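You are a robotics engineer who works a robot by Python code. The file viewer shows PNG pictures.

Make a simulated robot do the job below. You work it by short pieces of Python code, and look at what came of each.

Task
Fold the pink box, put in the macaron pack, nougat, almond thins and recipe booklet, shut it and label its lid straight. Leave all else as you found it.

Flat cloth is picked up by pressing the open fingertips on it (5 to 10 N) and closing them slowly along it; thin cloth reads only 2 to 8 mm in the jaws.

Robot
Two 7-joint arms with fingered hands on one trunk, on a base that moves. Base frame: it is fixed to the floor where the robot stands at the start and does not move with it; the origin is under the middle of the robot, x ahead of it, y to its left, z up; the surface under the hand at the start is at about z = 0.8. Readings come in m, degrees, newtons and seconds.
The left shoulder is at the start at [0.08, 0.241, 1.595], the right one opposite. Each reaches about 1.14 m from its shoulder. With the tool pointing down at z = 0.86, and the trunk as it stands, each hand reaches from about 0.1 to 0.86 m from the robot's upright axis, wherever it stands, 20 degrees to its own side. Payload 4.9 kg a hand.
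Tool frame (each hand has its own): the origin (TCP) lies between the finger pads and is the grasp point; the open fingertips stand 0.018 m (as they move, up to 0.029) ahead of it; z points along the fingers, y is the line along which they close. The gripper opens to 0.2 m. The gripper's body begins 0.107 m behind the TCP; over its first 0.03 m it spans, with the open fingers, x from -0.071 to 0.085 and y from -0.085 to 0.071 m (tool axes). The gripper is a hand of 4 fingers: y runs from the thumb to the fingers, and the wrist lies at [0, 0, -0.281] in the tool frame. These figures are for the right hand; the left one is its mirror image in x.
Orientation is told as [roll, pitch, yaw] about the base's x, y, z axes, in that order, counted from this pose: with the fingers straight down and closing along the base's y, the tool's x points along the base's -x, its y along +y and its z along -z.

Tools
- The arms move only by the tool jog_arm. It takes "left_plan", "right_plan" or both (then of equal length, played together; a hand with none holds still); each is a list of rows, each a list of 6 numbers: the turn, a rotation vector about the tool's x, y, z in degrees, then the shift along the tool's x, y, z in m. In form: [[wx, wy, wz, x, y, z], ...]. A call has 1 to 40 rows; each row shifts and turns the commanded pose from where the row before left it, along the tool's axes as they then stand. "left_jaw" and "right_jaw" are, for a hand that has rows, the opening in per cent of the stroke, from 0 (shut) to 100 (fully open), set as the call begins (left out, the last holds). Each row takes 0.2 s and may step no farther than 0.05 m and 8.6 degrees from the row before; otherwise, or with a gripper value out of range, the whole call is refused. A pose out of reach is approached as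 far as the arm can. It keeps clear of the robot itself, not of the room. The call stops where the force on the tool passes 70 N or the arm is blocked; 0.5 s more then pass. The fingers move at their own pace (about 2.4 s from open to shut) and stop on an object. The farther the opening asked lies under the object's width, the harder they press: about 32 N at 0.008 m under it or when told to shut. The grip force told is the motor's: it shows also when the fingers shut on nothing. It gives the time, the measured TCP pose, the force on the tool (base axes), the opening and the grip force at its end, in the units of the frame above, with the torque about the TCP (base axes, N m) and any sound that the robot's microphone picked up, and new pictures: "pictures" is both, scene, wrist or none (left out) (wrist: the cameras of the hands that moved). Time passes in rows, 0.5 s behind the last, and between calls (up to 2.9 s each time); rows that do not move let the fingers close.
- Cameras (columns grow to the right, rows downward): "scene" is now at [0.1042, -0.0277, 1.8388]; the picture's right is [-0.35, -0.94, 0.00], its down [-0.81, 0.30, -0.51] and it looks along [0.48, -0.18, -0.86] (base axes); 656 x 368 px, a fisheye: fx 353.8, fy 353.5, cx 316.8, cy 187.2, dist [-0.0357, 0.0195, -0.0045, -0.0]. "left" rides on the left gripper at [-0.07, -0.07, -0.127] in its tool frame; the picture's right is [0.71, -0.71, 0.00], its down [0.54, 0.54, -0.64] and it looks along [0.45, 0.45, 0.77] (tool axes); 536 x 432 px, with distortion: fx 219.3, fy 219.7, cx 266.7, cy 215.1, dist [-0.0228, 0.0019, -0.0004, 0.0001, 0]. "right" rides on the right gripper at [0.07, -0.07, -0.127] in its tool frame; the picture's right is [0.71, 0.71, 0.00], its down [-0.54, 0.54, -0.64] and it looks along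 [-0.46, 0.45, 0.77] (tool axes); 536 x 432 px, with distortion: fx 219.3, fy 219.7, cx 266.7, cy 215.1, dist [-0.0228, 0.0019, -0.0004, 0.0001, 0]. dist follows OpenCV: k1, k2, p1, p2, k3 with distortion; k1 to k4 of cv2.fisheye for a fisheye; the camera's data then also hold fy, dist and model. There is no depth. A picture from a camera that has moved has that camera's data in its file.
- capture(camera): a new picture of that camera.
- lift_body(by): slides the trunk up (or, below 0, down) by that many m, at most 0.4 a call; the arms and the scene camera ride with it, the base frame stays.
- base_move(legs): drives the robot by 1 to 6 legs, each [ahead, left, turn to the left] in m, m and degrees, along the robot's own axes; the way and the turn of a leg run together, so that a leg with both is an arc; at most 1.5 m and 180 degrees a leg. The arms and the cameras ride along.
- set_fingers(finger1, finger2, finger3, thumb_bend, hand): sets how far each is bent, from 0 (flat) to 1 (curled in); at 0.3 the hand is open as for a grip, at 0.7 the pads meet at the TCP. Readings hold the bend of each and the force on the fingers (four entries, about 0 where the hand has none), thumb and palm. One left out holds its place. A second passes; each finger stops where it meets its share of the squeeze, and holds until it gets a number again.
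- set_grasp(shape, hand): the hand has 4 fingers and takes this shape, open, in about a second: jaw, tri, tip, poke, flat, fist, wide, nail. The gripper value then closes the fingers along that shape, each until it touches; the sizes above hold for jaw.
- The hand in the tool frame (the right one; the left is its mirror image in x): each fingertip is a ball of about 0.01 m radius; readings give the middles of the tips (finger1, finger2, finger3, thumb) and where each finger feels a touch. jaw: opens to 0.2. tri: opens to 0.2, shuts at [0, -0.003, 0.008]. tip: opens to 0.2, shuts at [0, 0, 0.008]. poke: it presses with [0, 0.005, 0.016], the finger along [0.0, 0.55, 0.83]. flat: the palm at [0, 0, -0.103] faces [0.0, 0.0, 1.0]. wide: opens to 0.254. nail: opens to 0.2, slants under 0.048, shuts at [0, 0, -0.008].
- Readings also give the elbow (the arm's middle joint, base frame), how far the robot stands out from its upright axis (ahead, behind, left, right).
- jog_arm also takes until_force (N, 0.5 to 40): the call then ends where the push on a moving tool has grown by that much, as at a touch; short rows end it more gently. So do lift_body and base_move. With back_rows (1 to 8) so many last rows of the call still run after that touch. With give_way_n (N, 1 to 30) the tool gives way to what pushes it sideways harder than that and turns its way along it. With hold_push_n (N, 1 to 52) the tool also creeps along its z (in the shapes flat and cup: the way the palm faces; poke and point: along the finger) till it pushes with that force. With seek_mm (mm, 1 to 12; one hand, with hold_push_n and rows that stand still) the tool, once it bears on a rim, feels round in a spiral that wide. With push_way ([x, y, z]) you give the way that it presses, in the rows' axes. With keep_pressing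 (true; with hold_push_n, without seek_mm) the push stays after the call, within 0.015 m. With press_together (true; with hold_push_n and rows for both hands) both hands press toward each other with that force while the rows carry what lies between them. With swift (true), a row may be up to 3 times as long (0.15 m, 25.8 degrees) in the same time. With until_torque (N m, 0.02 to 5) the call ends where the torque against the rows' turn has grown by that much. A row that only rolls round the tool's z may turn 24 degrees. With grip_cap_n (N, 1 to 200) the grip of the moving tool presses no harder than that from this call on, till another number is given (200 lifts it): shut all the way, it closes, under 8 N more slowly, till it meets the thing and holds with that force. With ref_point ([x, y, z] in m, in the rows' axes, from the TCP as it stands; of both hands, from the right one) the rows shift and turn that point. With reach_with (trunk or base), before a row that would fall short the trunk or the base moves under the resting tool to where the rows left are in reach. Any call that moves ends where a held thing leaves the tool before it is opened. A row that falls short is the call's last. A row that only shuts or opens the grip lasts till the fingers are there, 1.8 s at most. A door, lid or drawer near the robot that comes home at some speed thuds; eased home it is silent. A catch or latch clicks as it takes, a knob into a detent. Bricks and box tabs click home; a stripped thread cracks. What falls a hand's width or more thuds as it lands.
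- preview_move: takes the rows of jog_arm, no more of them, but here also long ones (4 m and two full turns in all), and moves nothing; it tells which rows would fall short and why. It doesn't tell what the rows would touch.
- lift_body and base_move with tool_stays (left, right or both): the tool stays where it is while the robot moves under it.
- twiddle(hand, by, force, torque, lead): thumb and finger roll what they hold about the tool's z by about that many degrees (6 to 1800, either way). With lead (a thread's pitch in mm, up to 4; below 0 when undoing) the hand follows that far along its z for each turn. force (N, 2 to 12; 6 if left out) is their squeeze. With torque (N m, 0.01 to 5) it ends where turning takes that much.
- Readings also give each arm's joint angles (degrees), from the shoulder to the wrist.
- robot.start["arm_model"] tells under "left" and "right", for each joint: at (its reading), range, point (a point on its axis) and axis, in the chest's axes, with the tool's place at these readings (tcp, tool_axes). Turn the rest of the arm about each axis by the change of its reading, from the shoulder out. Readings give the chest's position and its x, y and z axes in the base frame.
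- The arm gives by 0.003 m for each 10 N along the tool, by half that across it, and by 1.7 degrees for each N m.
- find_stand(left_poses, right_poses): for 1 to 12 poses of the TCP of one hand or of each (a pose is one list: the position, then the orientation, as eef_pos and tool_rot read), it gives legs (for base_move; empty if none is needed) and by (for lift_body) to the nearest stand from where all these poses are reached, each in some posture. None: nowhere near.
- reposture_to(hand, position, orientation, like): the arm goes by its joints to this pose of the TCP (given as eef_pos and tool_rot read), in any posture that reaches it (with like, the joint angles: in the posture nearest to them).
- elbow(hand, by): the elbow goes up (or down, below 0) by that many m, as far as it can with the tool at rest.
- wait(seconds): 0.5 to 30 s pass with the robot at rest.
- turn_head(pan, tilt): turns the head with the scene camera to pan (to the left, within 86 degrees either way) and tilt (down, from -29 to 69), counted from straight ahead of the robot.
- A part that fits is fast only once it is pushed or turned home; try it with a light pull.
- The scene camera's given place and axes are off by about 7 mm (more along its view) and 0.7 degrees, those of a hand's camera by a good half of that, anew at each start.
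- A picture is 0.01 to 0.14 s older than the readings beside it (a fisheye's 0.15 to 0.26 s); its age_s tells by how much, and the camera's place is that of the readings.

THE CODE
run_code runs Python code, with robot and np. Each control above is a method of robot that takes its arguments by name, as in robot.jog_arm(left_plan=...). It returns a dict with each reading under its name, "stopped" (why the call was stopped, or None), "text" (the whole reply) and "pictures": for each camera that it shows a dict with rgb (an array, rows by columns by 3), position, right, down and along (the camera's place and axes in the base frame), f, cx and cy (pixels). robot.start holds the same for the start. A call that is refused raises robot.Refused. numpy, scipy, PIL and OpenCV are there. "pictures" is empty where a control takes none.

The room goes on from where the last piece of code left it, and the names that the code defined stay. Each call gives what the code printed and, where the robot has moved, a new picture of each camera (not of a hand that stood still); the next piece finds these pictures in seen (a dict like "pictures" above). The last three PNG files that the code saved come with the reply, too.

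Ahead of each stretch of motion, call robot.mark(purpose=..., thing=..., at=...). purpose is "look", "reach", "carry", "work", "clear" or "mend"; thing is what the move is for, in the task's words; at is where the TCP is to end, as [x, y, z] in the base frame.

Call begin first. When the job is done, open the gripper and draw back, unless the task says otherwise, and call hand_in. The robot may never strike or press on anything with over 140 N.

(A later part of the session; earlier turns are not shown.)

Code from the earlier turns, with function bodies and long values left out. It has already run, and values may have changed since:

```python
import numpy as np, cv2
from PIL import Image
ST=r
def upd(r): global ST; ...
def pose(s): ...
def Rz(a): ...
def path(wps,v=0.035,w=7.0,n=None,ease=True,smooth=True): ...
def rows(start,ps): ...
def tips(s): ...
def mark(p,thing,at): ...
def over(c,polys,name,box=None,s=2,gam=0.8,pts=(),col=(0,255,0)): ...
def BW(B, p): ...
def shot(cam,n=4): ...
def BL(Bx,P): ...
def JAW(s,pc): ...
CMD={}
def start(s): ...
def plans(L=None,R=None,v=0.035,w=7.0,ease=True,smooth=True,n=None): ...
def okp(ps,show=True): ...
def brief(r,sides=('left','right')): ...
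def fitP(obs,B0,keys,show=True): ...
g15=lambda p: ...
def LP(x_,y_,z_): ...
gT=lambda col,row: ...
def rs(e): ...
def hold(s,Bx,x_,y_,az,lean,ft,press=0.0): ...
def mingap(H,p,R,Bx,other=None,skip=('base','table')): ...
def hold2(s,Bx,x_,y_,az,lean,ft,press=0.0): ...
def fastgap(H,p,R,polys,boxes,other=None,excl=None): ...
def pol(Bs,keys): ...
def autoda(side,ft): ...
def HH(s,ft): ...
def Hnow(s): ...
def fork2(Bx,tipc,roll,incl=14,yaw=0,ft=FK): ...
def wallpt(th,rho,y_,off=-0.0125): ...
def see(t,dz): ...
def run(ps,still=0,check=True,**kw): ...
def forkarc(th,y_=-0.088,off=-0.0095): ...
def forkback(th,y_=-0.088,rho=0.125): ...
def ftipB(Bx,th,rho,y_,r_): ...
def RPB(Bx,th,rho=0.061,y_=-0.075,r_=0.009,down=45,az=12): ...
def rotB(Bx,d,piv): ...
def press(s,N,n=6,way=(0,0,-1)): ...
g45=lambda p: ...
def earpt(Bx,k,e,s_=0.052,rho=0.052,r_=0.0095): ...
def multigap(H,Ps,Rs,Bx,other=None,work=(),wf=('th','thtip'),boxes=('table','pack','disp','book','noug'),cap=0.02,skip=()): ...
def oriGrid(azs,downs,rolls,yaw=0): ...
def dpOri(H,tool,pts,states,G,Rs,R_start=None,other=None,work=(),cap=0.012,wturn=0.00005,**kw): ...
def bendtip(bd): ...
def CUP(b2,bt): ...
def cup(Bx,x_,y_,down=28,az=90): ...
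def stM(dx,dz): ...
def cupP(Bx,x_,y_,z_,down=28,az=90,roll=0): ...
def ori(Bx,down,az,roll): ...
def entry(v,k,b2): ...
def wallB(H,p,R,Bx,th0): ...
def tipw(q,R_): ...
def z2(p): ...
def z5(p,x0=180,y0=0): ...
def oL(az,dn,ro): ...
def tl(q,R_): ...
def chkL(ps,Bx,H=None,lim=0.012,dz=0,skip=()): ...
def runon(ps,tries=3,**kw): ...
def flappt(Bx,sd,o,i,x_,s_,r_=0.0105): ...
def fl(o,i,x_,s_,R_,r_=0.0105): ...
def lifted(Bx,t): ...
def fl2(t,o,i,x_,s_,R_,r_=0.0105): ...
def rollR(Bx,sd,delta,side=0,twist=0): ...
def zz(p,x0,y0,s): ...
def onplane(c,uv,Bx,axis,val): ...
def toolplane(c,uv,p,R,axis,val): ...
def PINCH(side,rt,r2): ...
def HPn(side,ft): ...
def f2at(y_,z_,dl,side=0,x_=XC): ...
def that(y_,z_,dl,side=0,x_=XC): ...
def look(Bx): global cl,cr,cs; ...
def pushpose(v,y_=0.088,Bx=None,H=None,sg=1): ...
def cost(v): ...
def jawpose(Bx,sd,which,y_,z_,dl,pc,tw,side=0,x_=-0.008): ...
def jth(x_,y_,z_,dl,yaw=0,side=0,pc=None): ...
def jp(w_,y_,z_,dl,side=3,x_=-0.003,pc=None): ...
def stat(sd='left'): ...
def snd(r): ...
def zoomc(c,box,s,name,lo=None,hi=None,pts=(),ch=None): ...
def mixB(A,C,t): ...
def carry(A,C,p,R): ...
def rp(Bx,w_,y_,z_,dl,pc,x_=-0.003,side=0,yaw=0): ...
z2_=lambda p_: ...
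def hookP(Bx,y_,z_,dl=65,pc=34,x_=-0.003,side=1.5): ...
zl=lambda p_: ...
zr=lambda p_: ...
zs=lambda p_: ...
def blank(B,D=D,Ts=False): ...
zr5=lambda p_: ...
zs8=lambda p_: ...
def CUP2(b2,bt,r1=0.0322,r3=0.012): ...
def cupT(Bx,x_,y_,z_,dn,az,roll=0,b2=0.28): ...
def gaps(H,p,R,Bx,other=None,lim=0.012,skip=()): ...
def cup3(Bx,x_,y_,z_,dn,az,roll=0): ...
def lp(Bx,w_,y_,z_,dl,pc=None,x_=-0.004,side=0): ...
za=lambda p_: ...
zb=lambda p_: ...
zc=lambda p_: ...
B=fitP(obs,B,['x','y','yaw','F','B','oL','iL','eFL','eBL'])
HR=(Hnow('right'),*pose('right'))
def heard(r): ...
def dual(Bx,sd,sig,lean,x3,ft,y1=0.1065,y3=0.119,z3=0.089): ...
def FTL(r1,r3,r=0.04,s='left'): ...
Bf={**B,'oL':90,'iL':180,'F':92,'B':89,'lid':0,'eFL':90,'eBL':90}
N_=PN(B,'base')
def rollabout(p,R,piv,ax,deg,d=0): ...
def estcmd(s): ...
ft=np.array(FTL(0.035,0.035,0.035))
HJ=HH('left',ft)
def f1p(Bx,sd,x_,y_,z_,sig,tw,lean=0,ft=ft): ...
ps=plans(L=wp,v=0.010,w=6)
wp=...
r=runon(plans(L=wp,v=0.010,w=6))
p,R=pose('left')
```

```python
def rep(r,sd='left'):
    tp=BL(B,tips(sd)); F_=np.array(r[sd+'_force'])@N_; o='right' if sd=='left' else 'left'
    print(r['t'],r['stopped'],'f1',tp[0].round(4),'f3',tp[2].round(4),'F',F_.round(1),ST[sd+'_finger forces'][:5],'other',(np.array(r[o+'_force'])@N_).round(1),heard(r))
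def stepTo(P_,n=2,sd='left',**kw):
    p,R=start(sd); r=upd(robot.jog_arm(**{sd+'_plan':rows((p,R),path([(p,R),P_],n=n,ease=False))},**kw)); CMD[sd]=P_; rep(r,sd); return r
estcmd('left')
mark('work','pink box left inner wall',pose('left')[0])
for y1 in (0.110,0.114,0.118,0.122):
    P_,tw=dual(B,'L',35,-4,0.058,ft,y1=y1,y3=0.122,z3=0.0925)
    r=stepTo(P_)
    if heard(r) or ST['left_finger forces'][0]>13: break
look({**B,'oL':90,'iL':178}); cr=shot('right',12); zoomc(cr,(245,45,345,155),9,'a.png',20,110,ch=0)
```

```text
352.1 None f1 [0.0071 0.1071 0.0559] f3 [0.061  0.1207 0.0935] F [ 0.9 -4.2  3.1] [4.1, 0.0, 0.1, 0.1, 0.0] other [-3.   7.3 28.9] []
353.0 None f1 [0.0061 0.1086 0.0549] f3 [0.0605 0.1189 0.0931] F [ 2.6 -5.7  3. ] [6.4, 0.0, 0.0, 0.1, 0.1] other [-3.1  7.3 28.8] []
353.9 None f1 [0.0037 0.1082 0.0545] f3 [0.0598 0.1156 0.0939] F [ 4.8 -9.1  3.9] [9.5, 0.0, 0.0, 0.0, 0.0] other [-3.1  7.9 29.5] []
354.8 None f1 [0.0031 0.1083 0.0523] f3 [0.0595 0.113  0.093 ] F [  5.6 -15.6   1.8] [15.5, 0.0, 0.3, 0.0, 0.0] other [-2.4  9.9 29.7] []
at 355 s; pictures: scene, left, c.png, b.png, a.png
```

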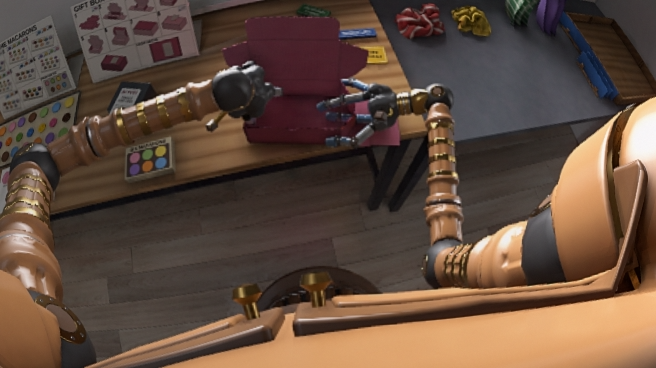

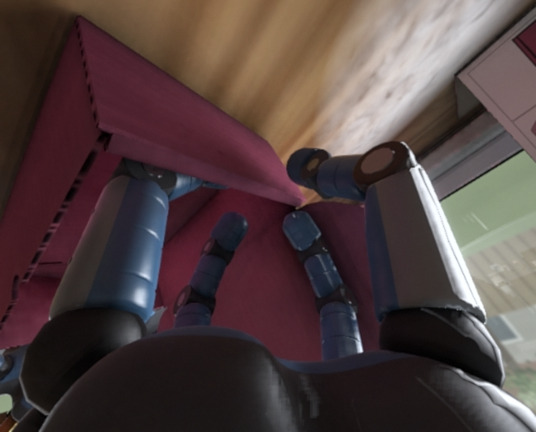

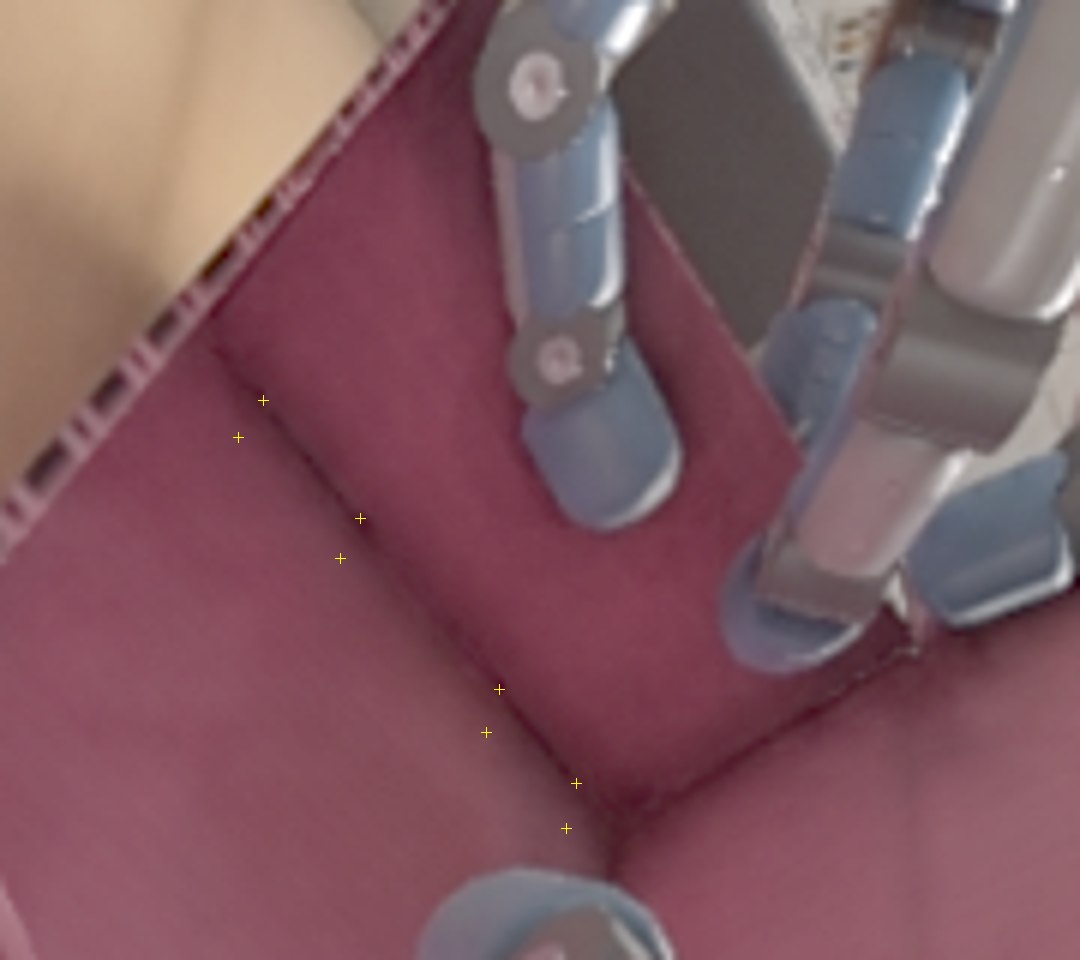

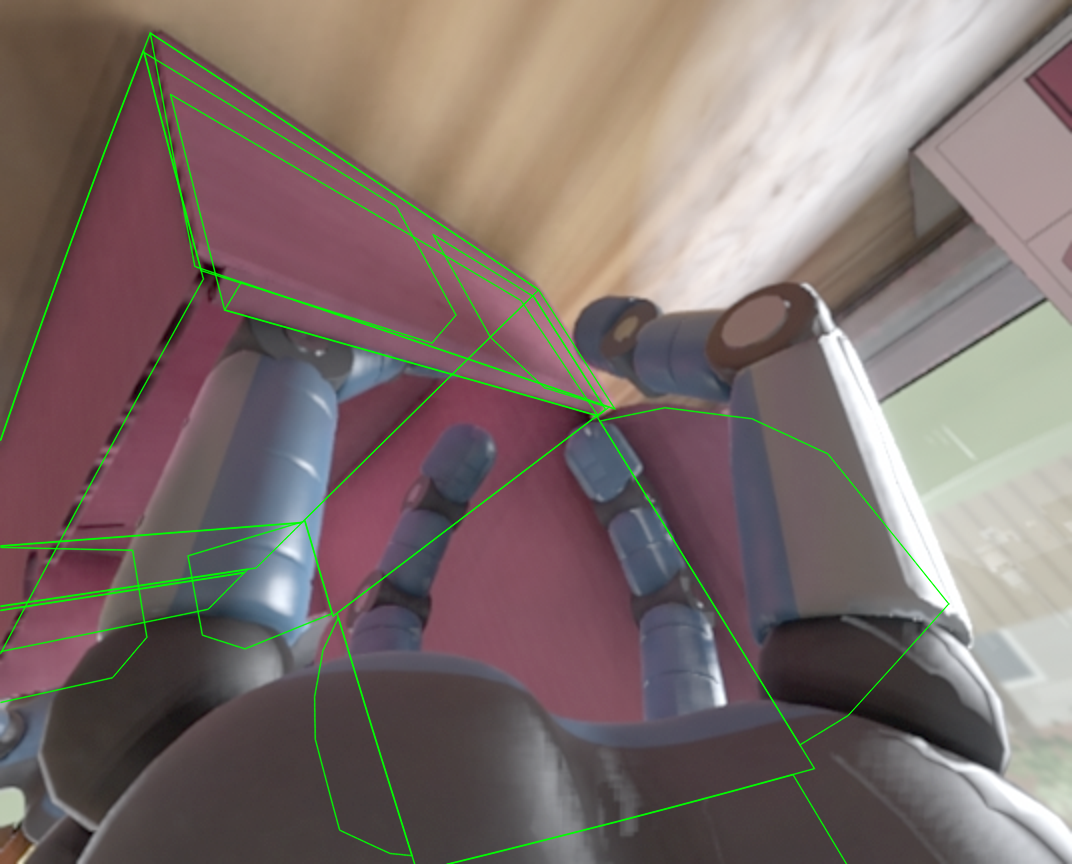

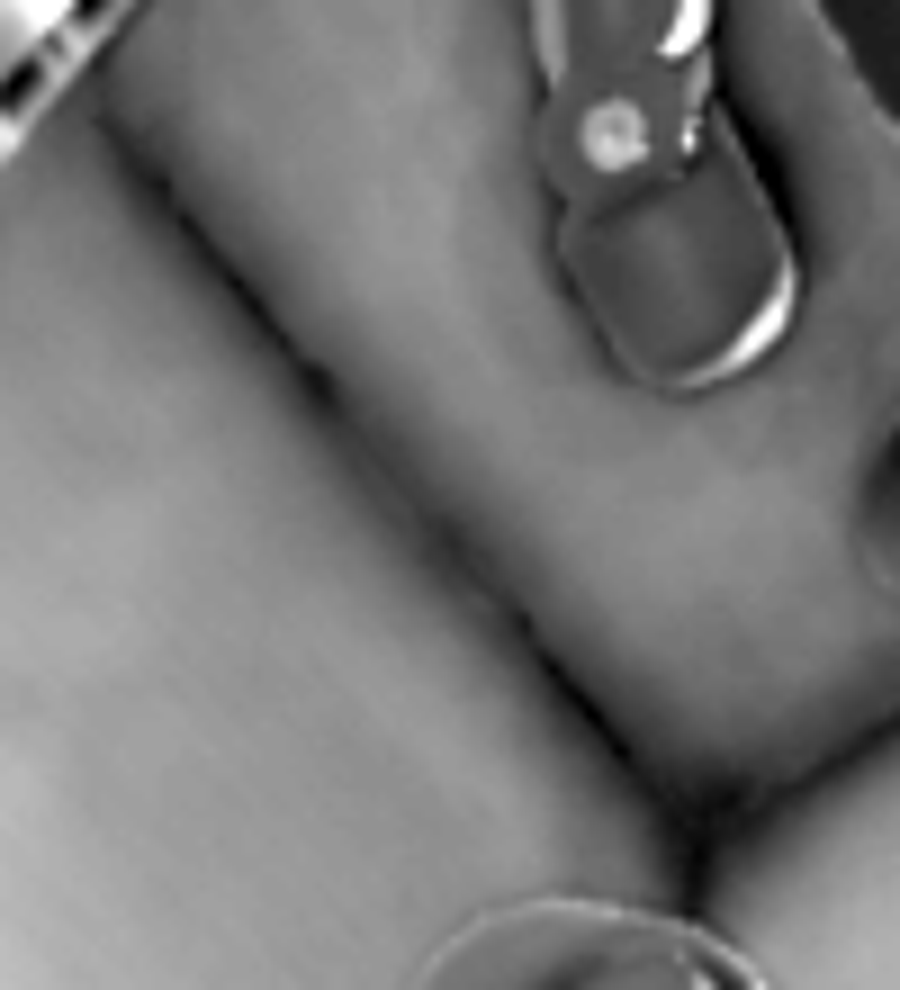

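```python
import inspect
cs=shot('scene'); cl=shot('left'); cr=shot('right')
over(cs,[],'a.png',s=2,gam=0.8)
over(cl,[],'b.png',s=2,gam=0.6)
over(cr,[],'c.png',s=2,gam=0.6)
stat('left'); stat('right')
print(robot.start['text'][:3000])
```

```text
tips [[0.0031, 0.1083, 0.0523], [0.0336, 0.0777, 0.0712], [0.0595, 0.113, 0.093], [0.0291, 0.1472, 0.0743]]
ff [15.5, 0.0, 0.3, 0.0, 0.0, 0.0] w 0.0496
tips [[-0.0007, -0.0673, 0.0601], [0.0899, -0.0868, 0.036], [0.0022, -0.0884, 0.0195], [-0.0842, -0.0906, 0.0323]]
ff [0.0, 4.7, 28.7, 0.0, 10.9, 0.0] w 0.0753
t: 0.0
left_eef_pos: [0.5852, 0.0562, 1.0228]
left_tool_rot: [0.1, 0.1, 0.0]
left_force: [-0.1, 0.2, 0.5]
left_torque: [0.02, -0.01, 0.01]
left_grip_width: 0.2
left_finger_force: 0.2
left_shape: jaw
left_bend: [0.3, 0.3, 0.3, 0.3]
left_finger forces: [0.0, 0.0, 0.1, 0.1, 0.1, 0.0]
left_fingertips: [[-0.1096, -0.0007, 0.0086], [-0.0008, 0.1104, 0.0082], [0.1099, 0.0, 0.0084], [-0.0002, -0.1101, 0.0076]]
left_joint angles: [-18.0, 13.1, -2.5, 102.1, 0.6, -115.0, 110.6]
left_elbow: [0.2119, 0.1952, 1.1683]
right_eef_pos: [0.6169, -0.5375, 0.9636]
right_tool_rot: [0.1, 0.1, 0.0]
right_force: [0.0, -0.4, 0.2]
right_torque: [-0.02, 0.01, 0.0]
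right_grip_width: 0.1999
right_finger_force: 0.1
right_shape: jaw
right_bend: [0.3, 0.3, 0.3, 0.3]
right_finger forces: [0.0, 0.0, 0.0, 0.0, 0.0, 0.0]
right_fingertips: [[0.1096, 0.0003, 0.0085], [0.0007, 0.109, 0.0081], [-0.1087, 0.0003, 0.0083], [-0.0001, -0.1098, 0.008]]
right_joint angles: [17.5, 21.3, 15.9, 82.9, -5.8, -103.3, -123.7]
right_elbow: [0.2691, -0.3116, 1.1918]
trunk travel left (down, up): [-0.612, 0.228]
robot x, y, heading: [-0.0022, 0.0003, -0.2]
stands out: [0.736, 0.3, 0.337, 0.658]
chest position: [0.0064, -0.0017, 1.5947]
chest axes: [[1.0, 0.0, -0.0038], [0.0, 1.0, 0.0014], [0.0038, -0.0014, 1.0]]
head pan, tilt: [-20.5, 59.1]
at 355 s; pictures: a.png, b.png, c.png
```

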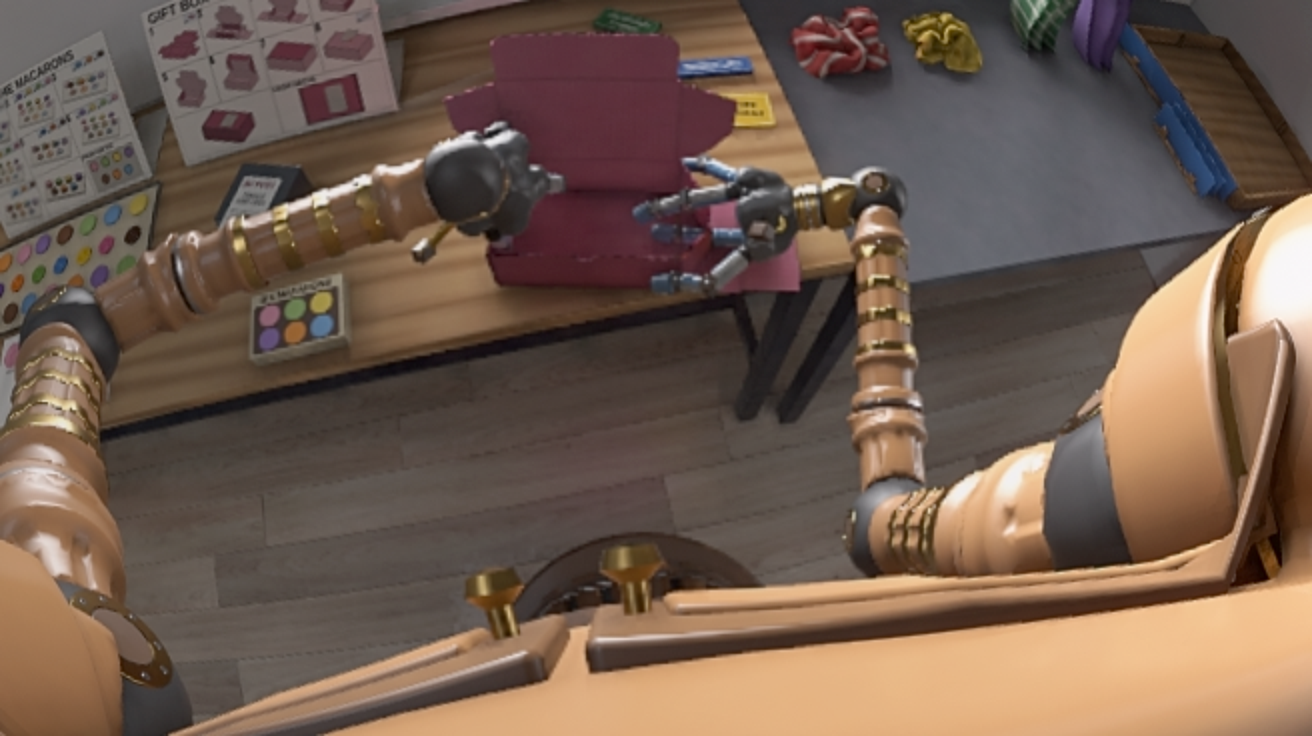

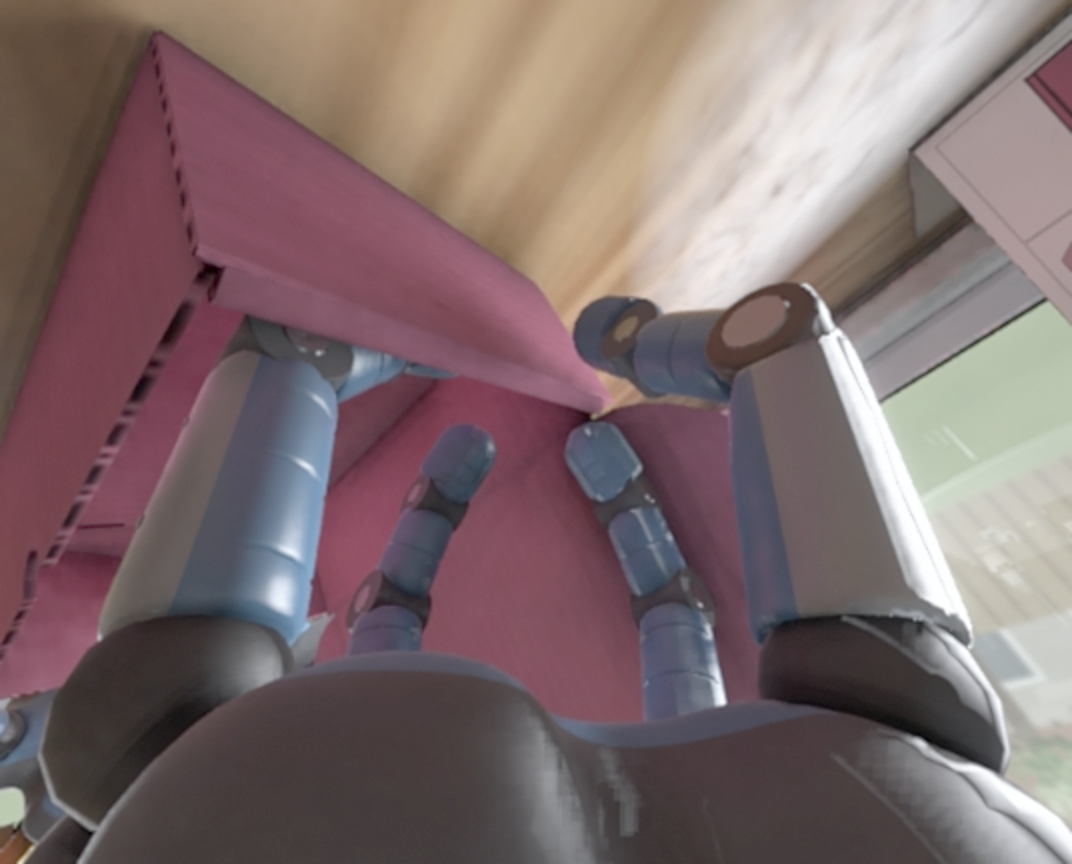

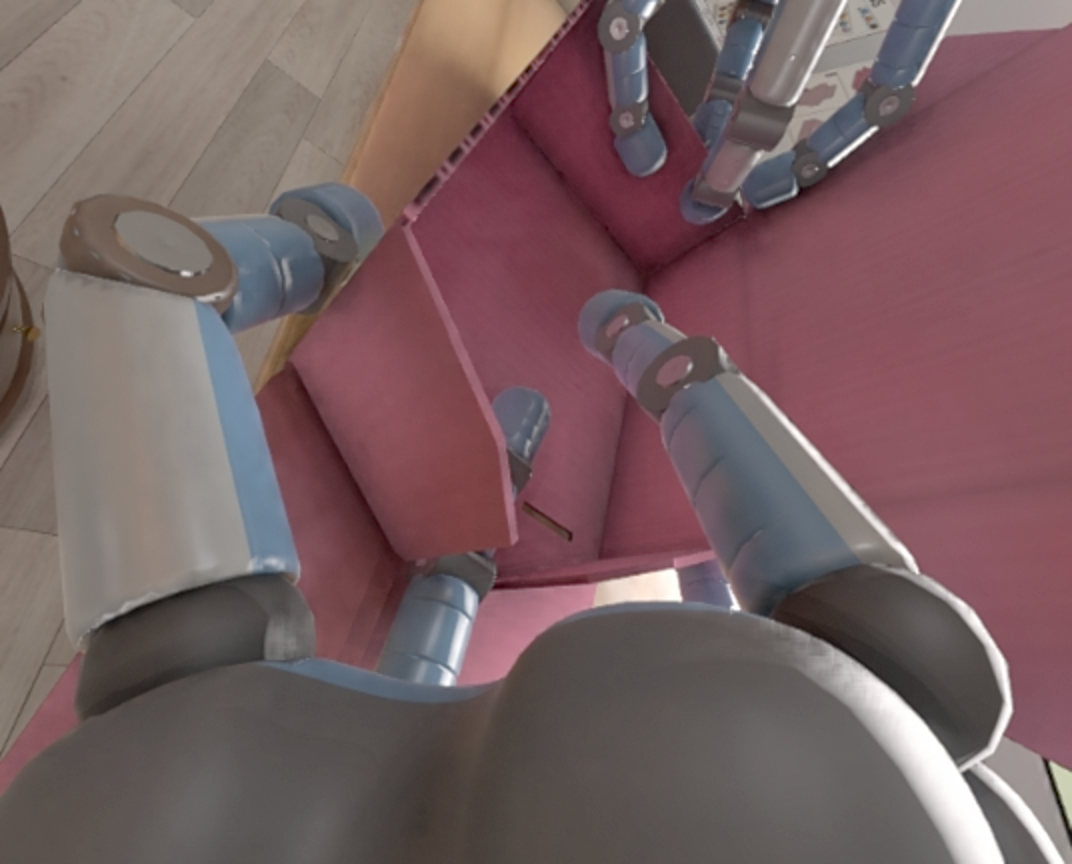

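```python
P1,tw1=dual(B,'L',35,-4,0.056,ft,y1=0.121,y3=0.1275,z3=0.0925); print(tw1)
P2,tw2=dual(B,'L',35,-4,0.056,ft,y1=0.121,y3=0.1275,z3=0.082)
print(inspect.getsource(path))
mark('work','pink box: left wall tabs',P2[0])
r=stepTo(P1,2); stat()
```

```text
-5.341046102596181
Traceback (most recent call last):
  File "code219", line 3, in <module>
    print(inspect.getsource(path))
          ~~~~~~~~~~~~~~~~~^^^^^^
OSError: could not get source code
at 355 s; pictures: none, as the robot has not moved
```

```python
mark('work','pink box: left wall tabs',P2[0])
r=stepTo(P1,2); stat()
print(list(r.keys()))
```

```text
355.7 None f1 [0.0012 0.1117 0.0542] f3 [0.0572 0.1208 0.0945] F [  4.7 -15.    4.2] [15.5, 0.1, 0.5, 0.1, 0.0] other [-0.9  9.1 28.9] []
tips [[0.0012, 0.1117, 0.0542], [0.0338, 0.0828, 0.0746], [0.0572, 0.1208, 0.0945], [0.0246, 0.1519, 0.0741]]
ff [15.5, 0.1, 0.5, 0.1, 0.0, 0.1] w 0.0496
['stopped', 'text', 't', 'left_eef_pos', 'left_tool_rot', 'left_force', 'left_torque', 'left_grip_width', 'left_finger_force', 'left_shape', 'left_bend', 'left_finger forces', 'left_fingertips', 'left_touch', 'left_joint angles', 'left_elbow', 'right_eef_pos', 'right_tool_rot', 'right_force', 'right_still pressing with', 'right_torque', 'right_grip_width', 'right_finger_force', 'right_shape', 'right_bend', 'right_finger forces', 'right_fingertips', 'right_touch', 'right_joint angles', 'right_elbow', "left joints allow a turn about the tool's z of", 'trunk travel left (down, up)', 'robot x, y, heading', 'stands out', 'chest position', 'chest axes', 'head pan, tilt', 'pictures']
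at 356 s; pictures: scene, left
```

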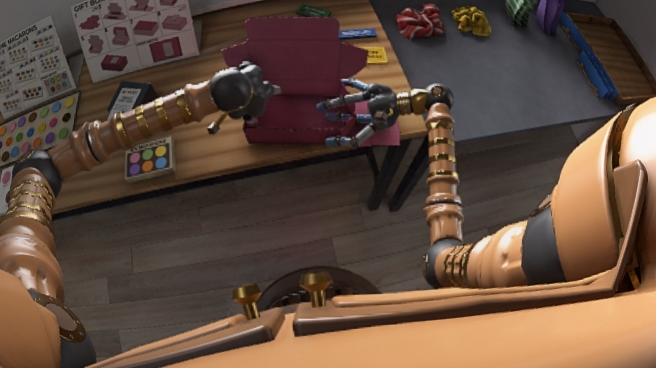

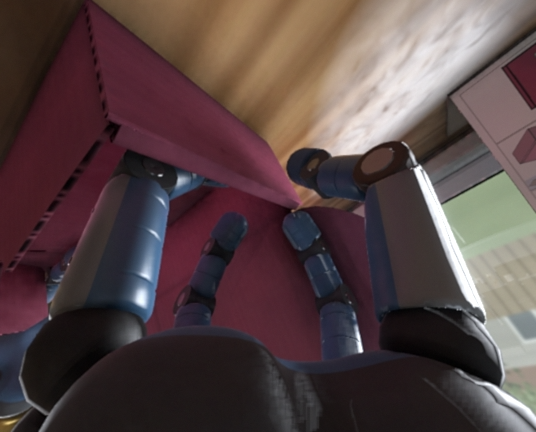

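```python
cr0=cr; cs0=cs; cl0=cl
cs=shot('scene'); cl=shot('left'); cr=shot('right')
def pair(c0,c1,box,s,name,lo=None,hi=None,pts=()):
    zoomc(c0,box,s,'t0.png',lo,hi,pts); zoomc(c1,box,s,'t1.png',lo,hi,pts)
    a_=np.array(Image.open('t0.png')); b_=np.array(Image.open('t1.png')); Image.fromarray(np.hstack([a_,b_])).save(name)
pts=[BW(B,[x_,y_,0.0015]) for x_ in (-0.06,-0.027,0.027,0.06) for y_ in (0.1155,)]
pair(cr0,cr,(230,0,400,160),4.5,'a.png',pts=pts)
over(cl,blank(Bf),'b.png',s=2,gam=0.6)
print(ST.get('left_touch'),r['left_touch'],r['right_touch'])
```

```text
[[-0.0356, -0.0051, 0.0098], None, [0.0629, 0.0011, -0.0031], None] [[-0.0356, -0.0051, 0.0098], None, [0.0629, 0.0011, -0.0031], None] [None, [0.0006, 0.0864, 0.0085], [-0.0539, 0.0036, -0.044], [0.0009, -0.0731, 0.0079]]
at 356 s; pictures: t1.png, a.png, b.png
```

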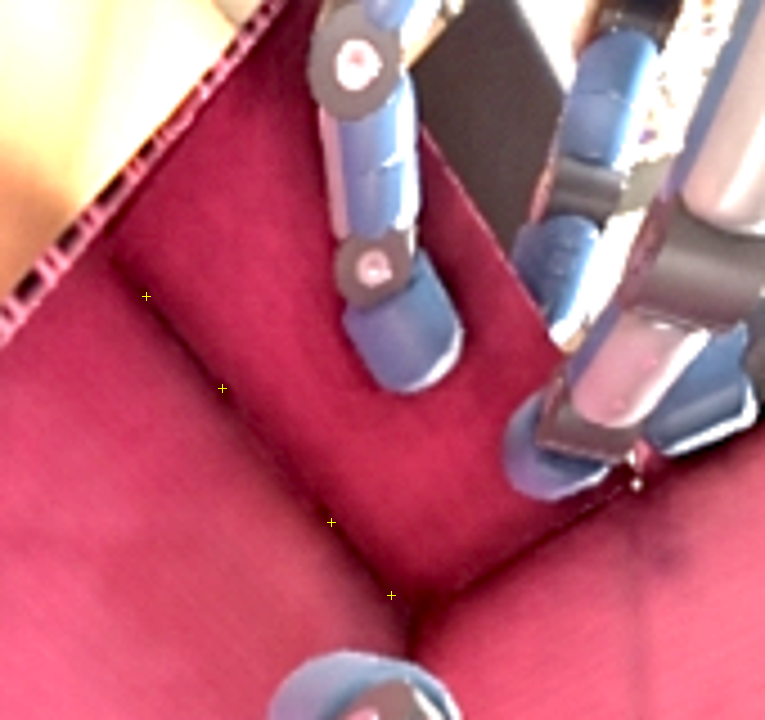

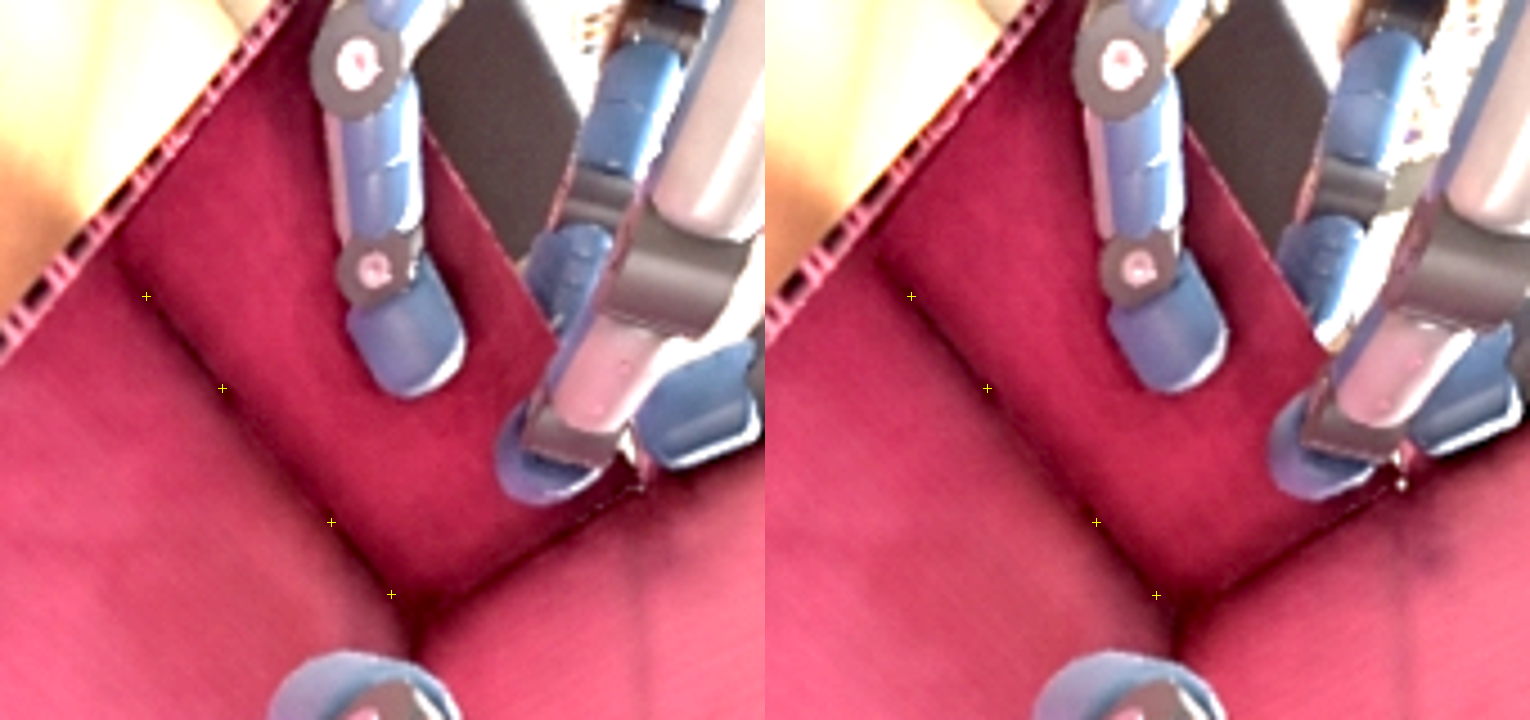

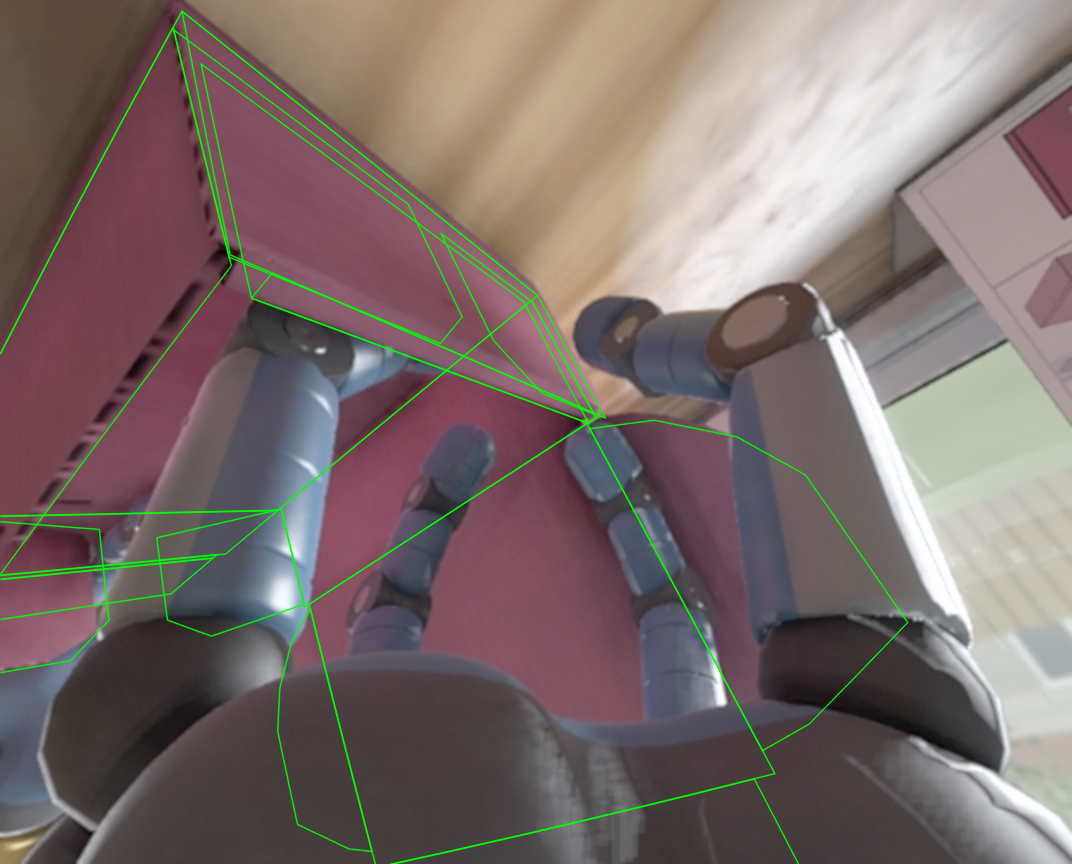

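```python
P2,tw2=dual(B,'L',35,-4,0.056,ft,y1=0.1195,y3=0.126,z3=0.078)
r=stepTo(P2,5); stat(); print(r['left_touch'])
cr0=cr; cr=shot('right'); cl=shot('left')
pair(cr0,cr,(230,0,400,160),4.5,'a.png',pts=pts)
over(cl,[],'b.png',s=2,gam=0.6)
```

```text
357.2 None f1 [0.002  0.1106 0.0517] f3 [0.057  0.1173 0.0894] F [ -1.  -15.5  21. ] [17.5, 0.1, 9.6, 0.0, 0.0] other [ 0.7  9.8 28.1] []
tips [[0.002, 0.1106, 0.0517], [0.032, 0.0781, 0.0674], [0.057, 0.1173, 0.0894], [0.0227, 0.1471, 0.067]]
ff [17.5, 0.1, 9.6, 0.0, 0.0, 0.1] w 0.0506
[[-0.0288, -0.0067, 0.0101], None, [0.0357, -0.0035, 0.0191], None]
at 357 s; pictures: scene, left, t1.png, a.png, b.png
```

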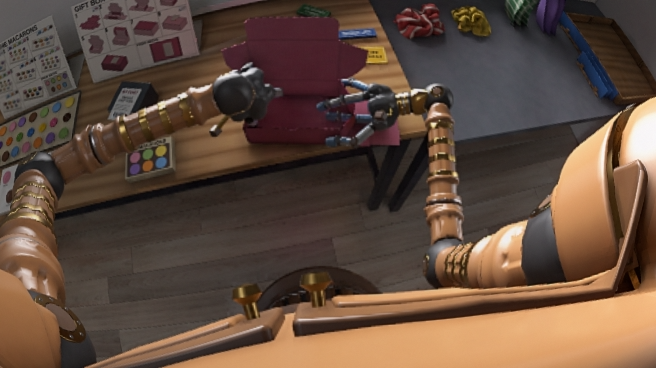

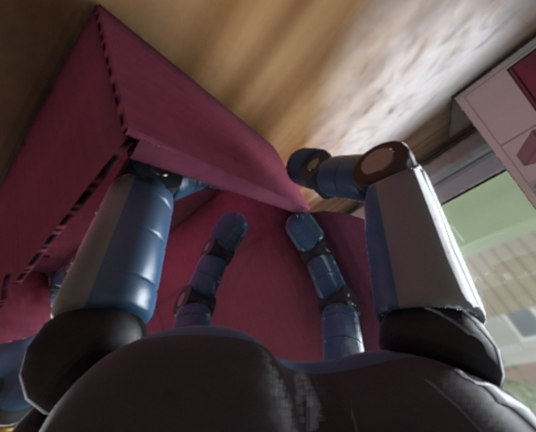

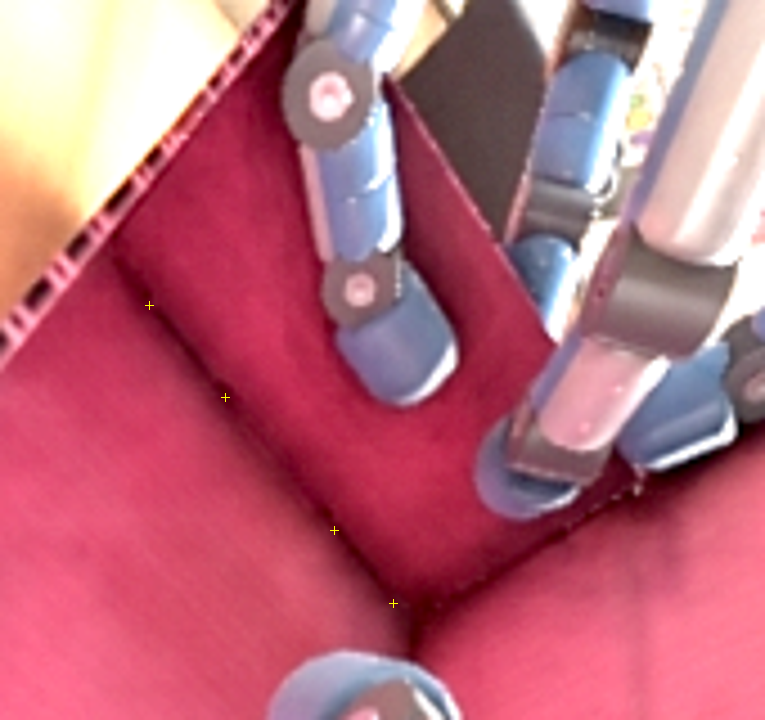

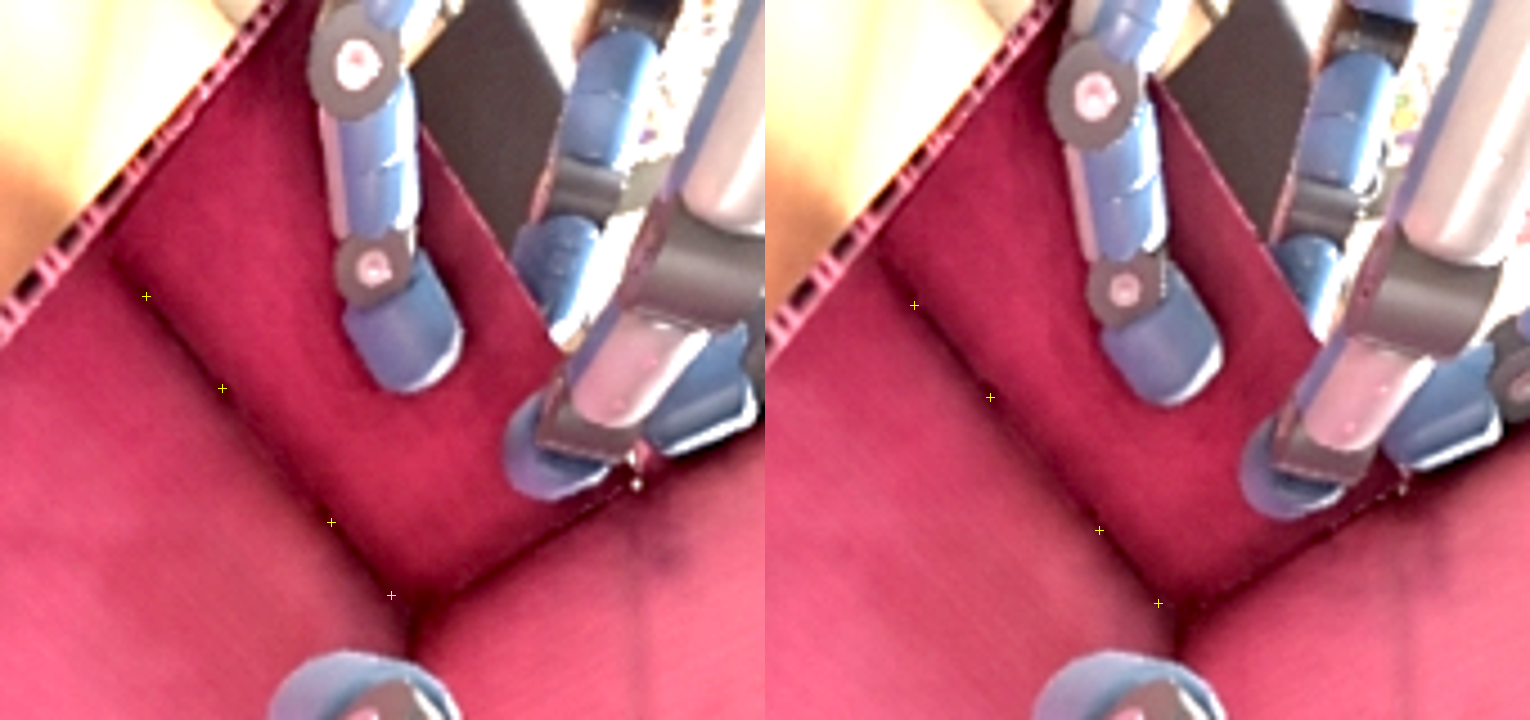

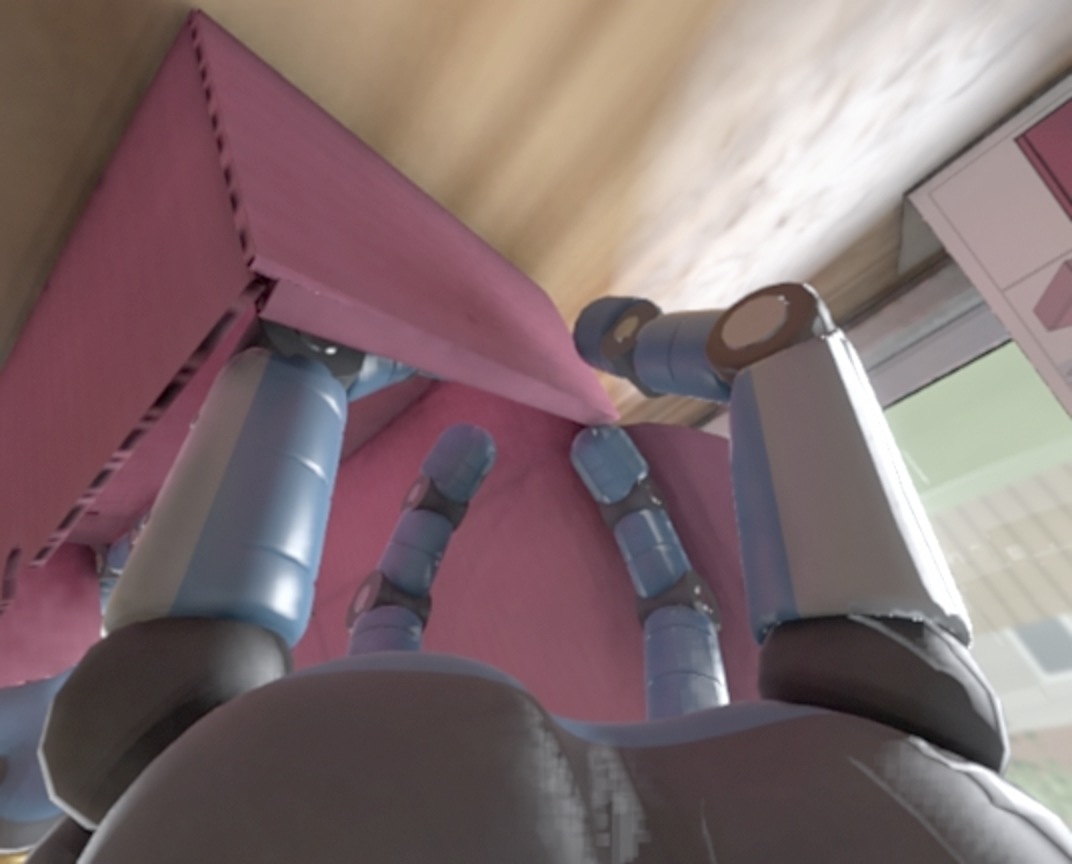

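```python
P3,tw3=dual(B,'L',35,-4,0.056,ft,y1=0.1205,y3=0.128,z3=0.064)
r=stepTo(P3,5); stat(); print(r['left_touch'])
cr0=cr; cr=shot('right'); cl=shot('left')
pair(cr0,cr,(230,0,400,160),4.5,'a.png')
over(cl,[],'b.png',s=2,gam=0.6)
```

```text
358.7 None f1 [0.0021 0.1102 0.0463] f3 [0.0589 0.1187 0.0903] F [ -1.9 -15.5  50.1] [25.1, 0.0, 34.3, 0.1, 0.0] other [-0.6  9.2 27.4] []
tips [[0.0021, 0.1102, 0.0463], [0.0339, 0.0797, 0.0668], [0.0589, 0.1187, 0.0903], [0.0241, 0.1487, 0.0658]]
ff [25.1, 0.0, 34.3, 0.1, 0.0, 0.0] w 0.05
[[-0.033, -0.0067, 0.0126], None, [0.036, -0.0032, 0.0187], None]
at 359 s; pictures: scene, t1.png, a.png, b.png
```

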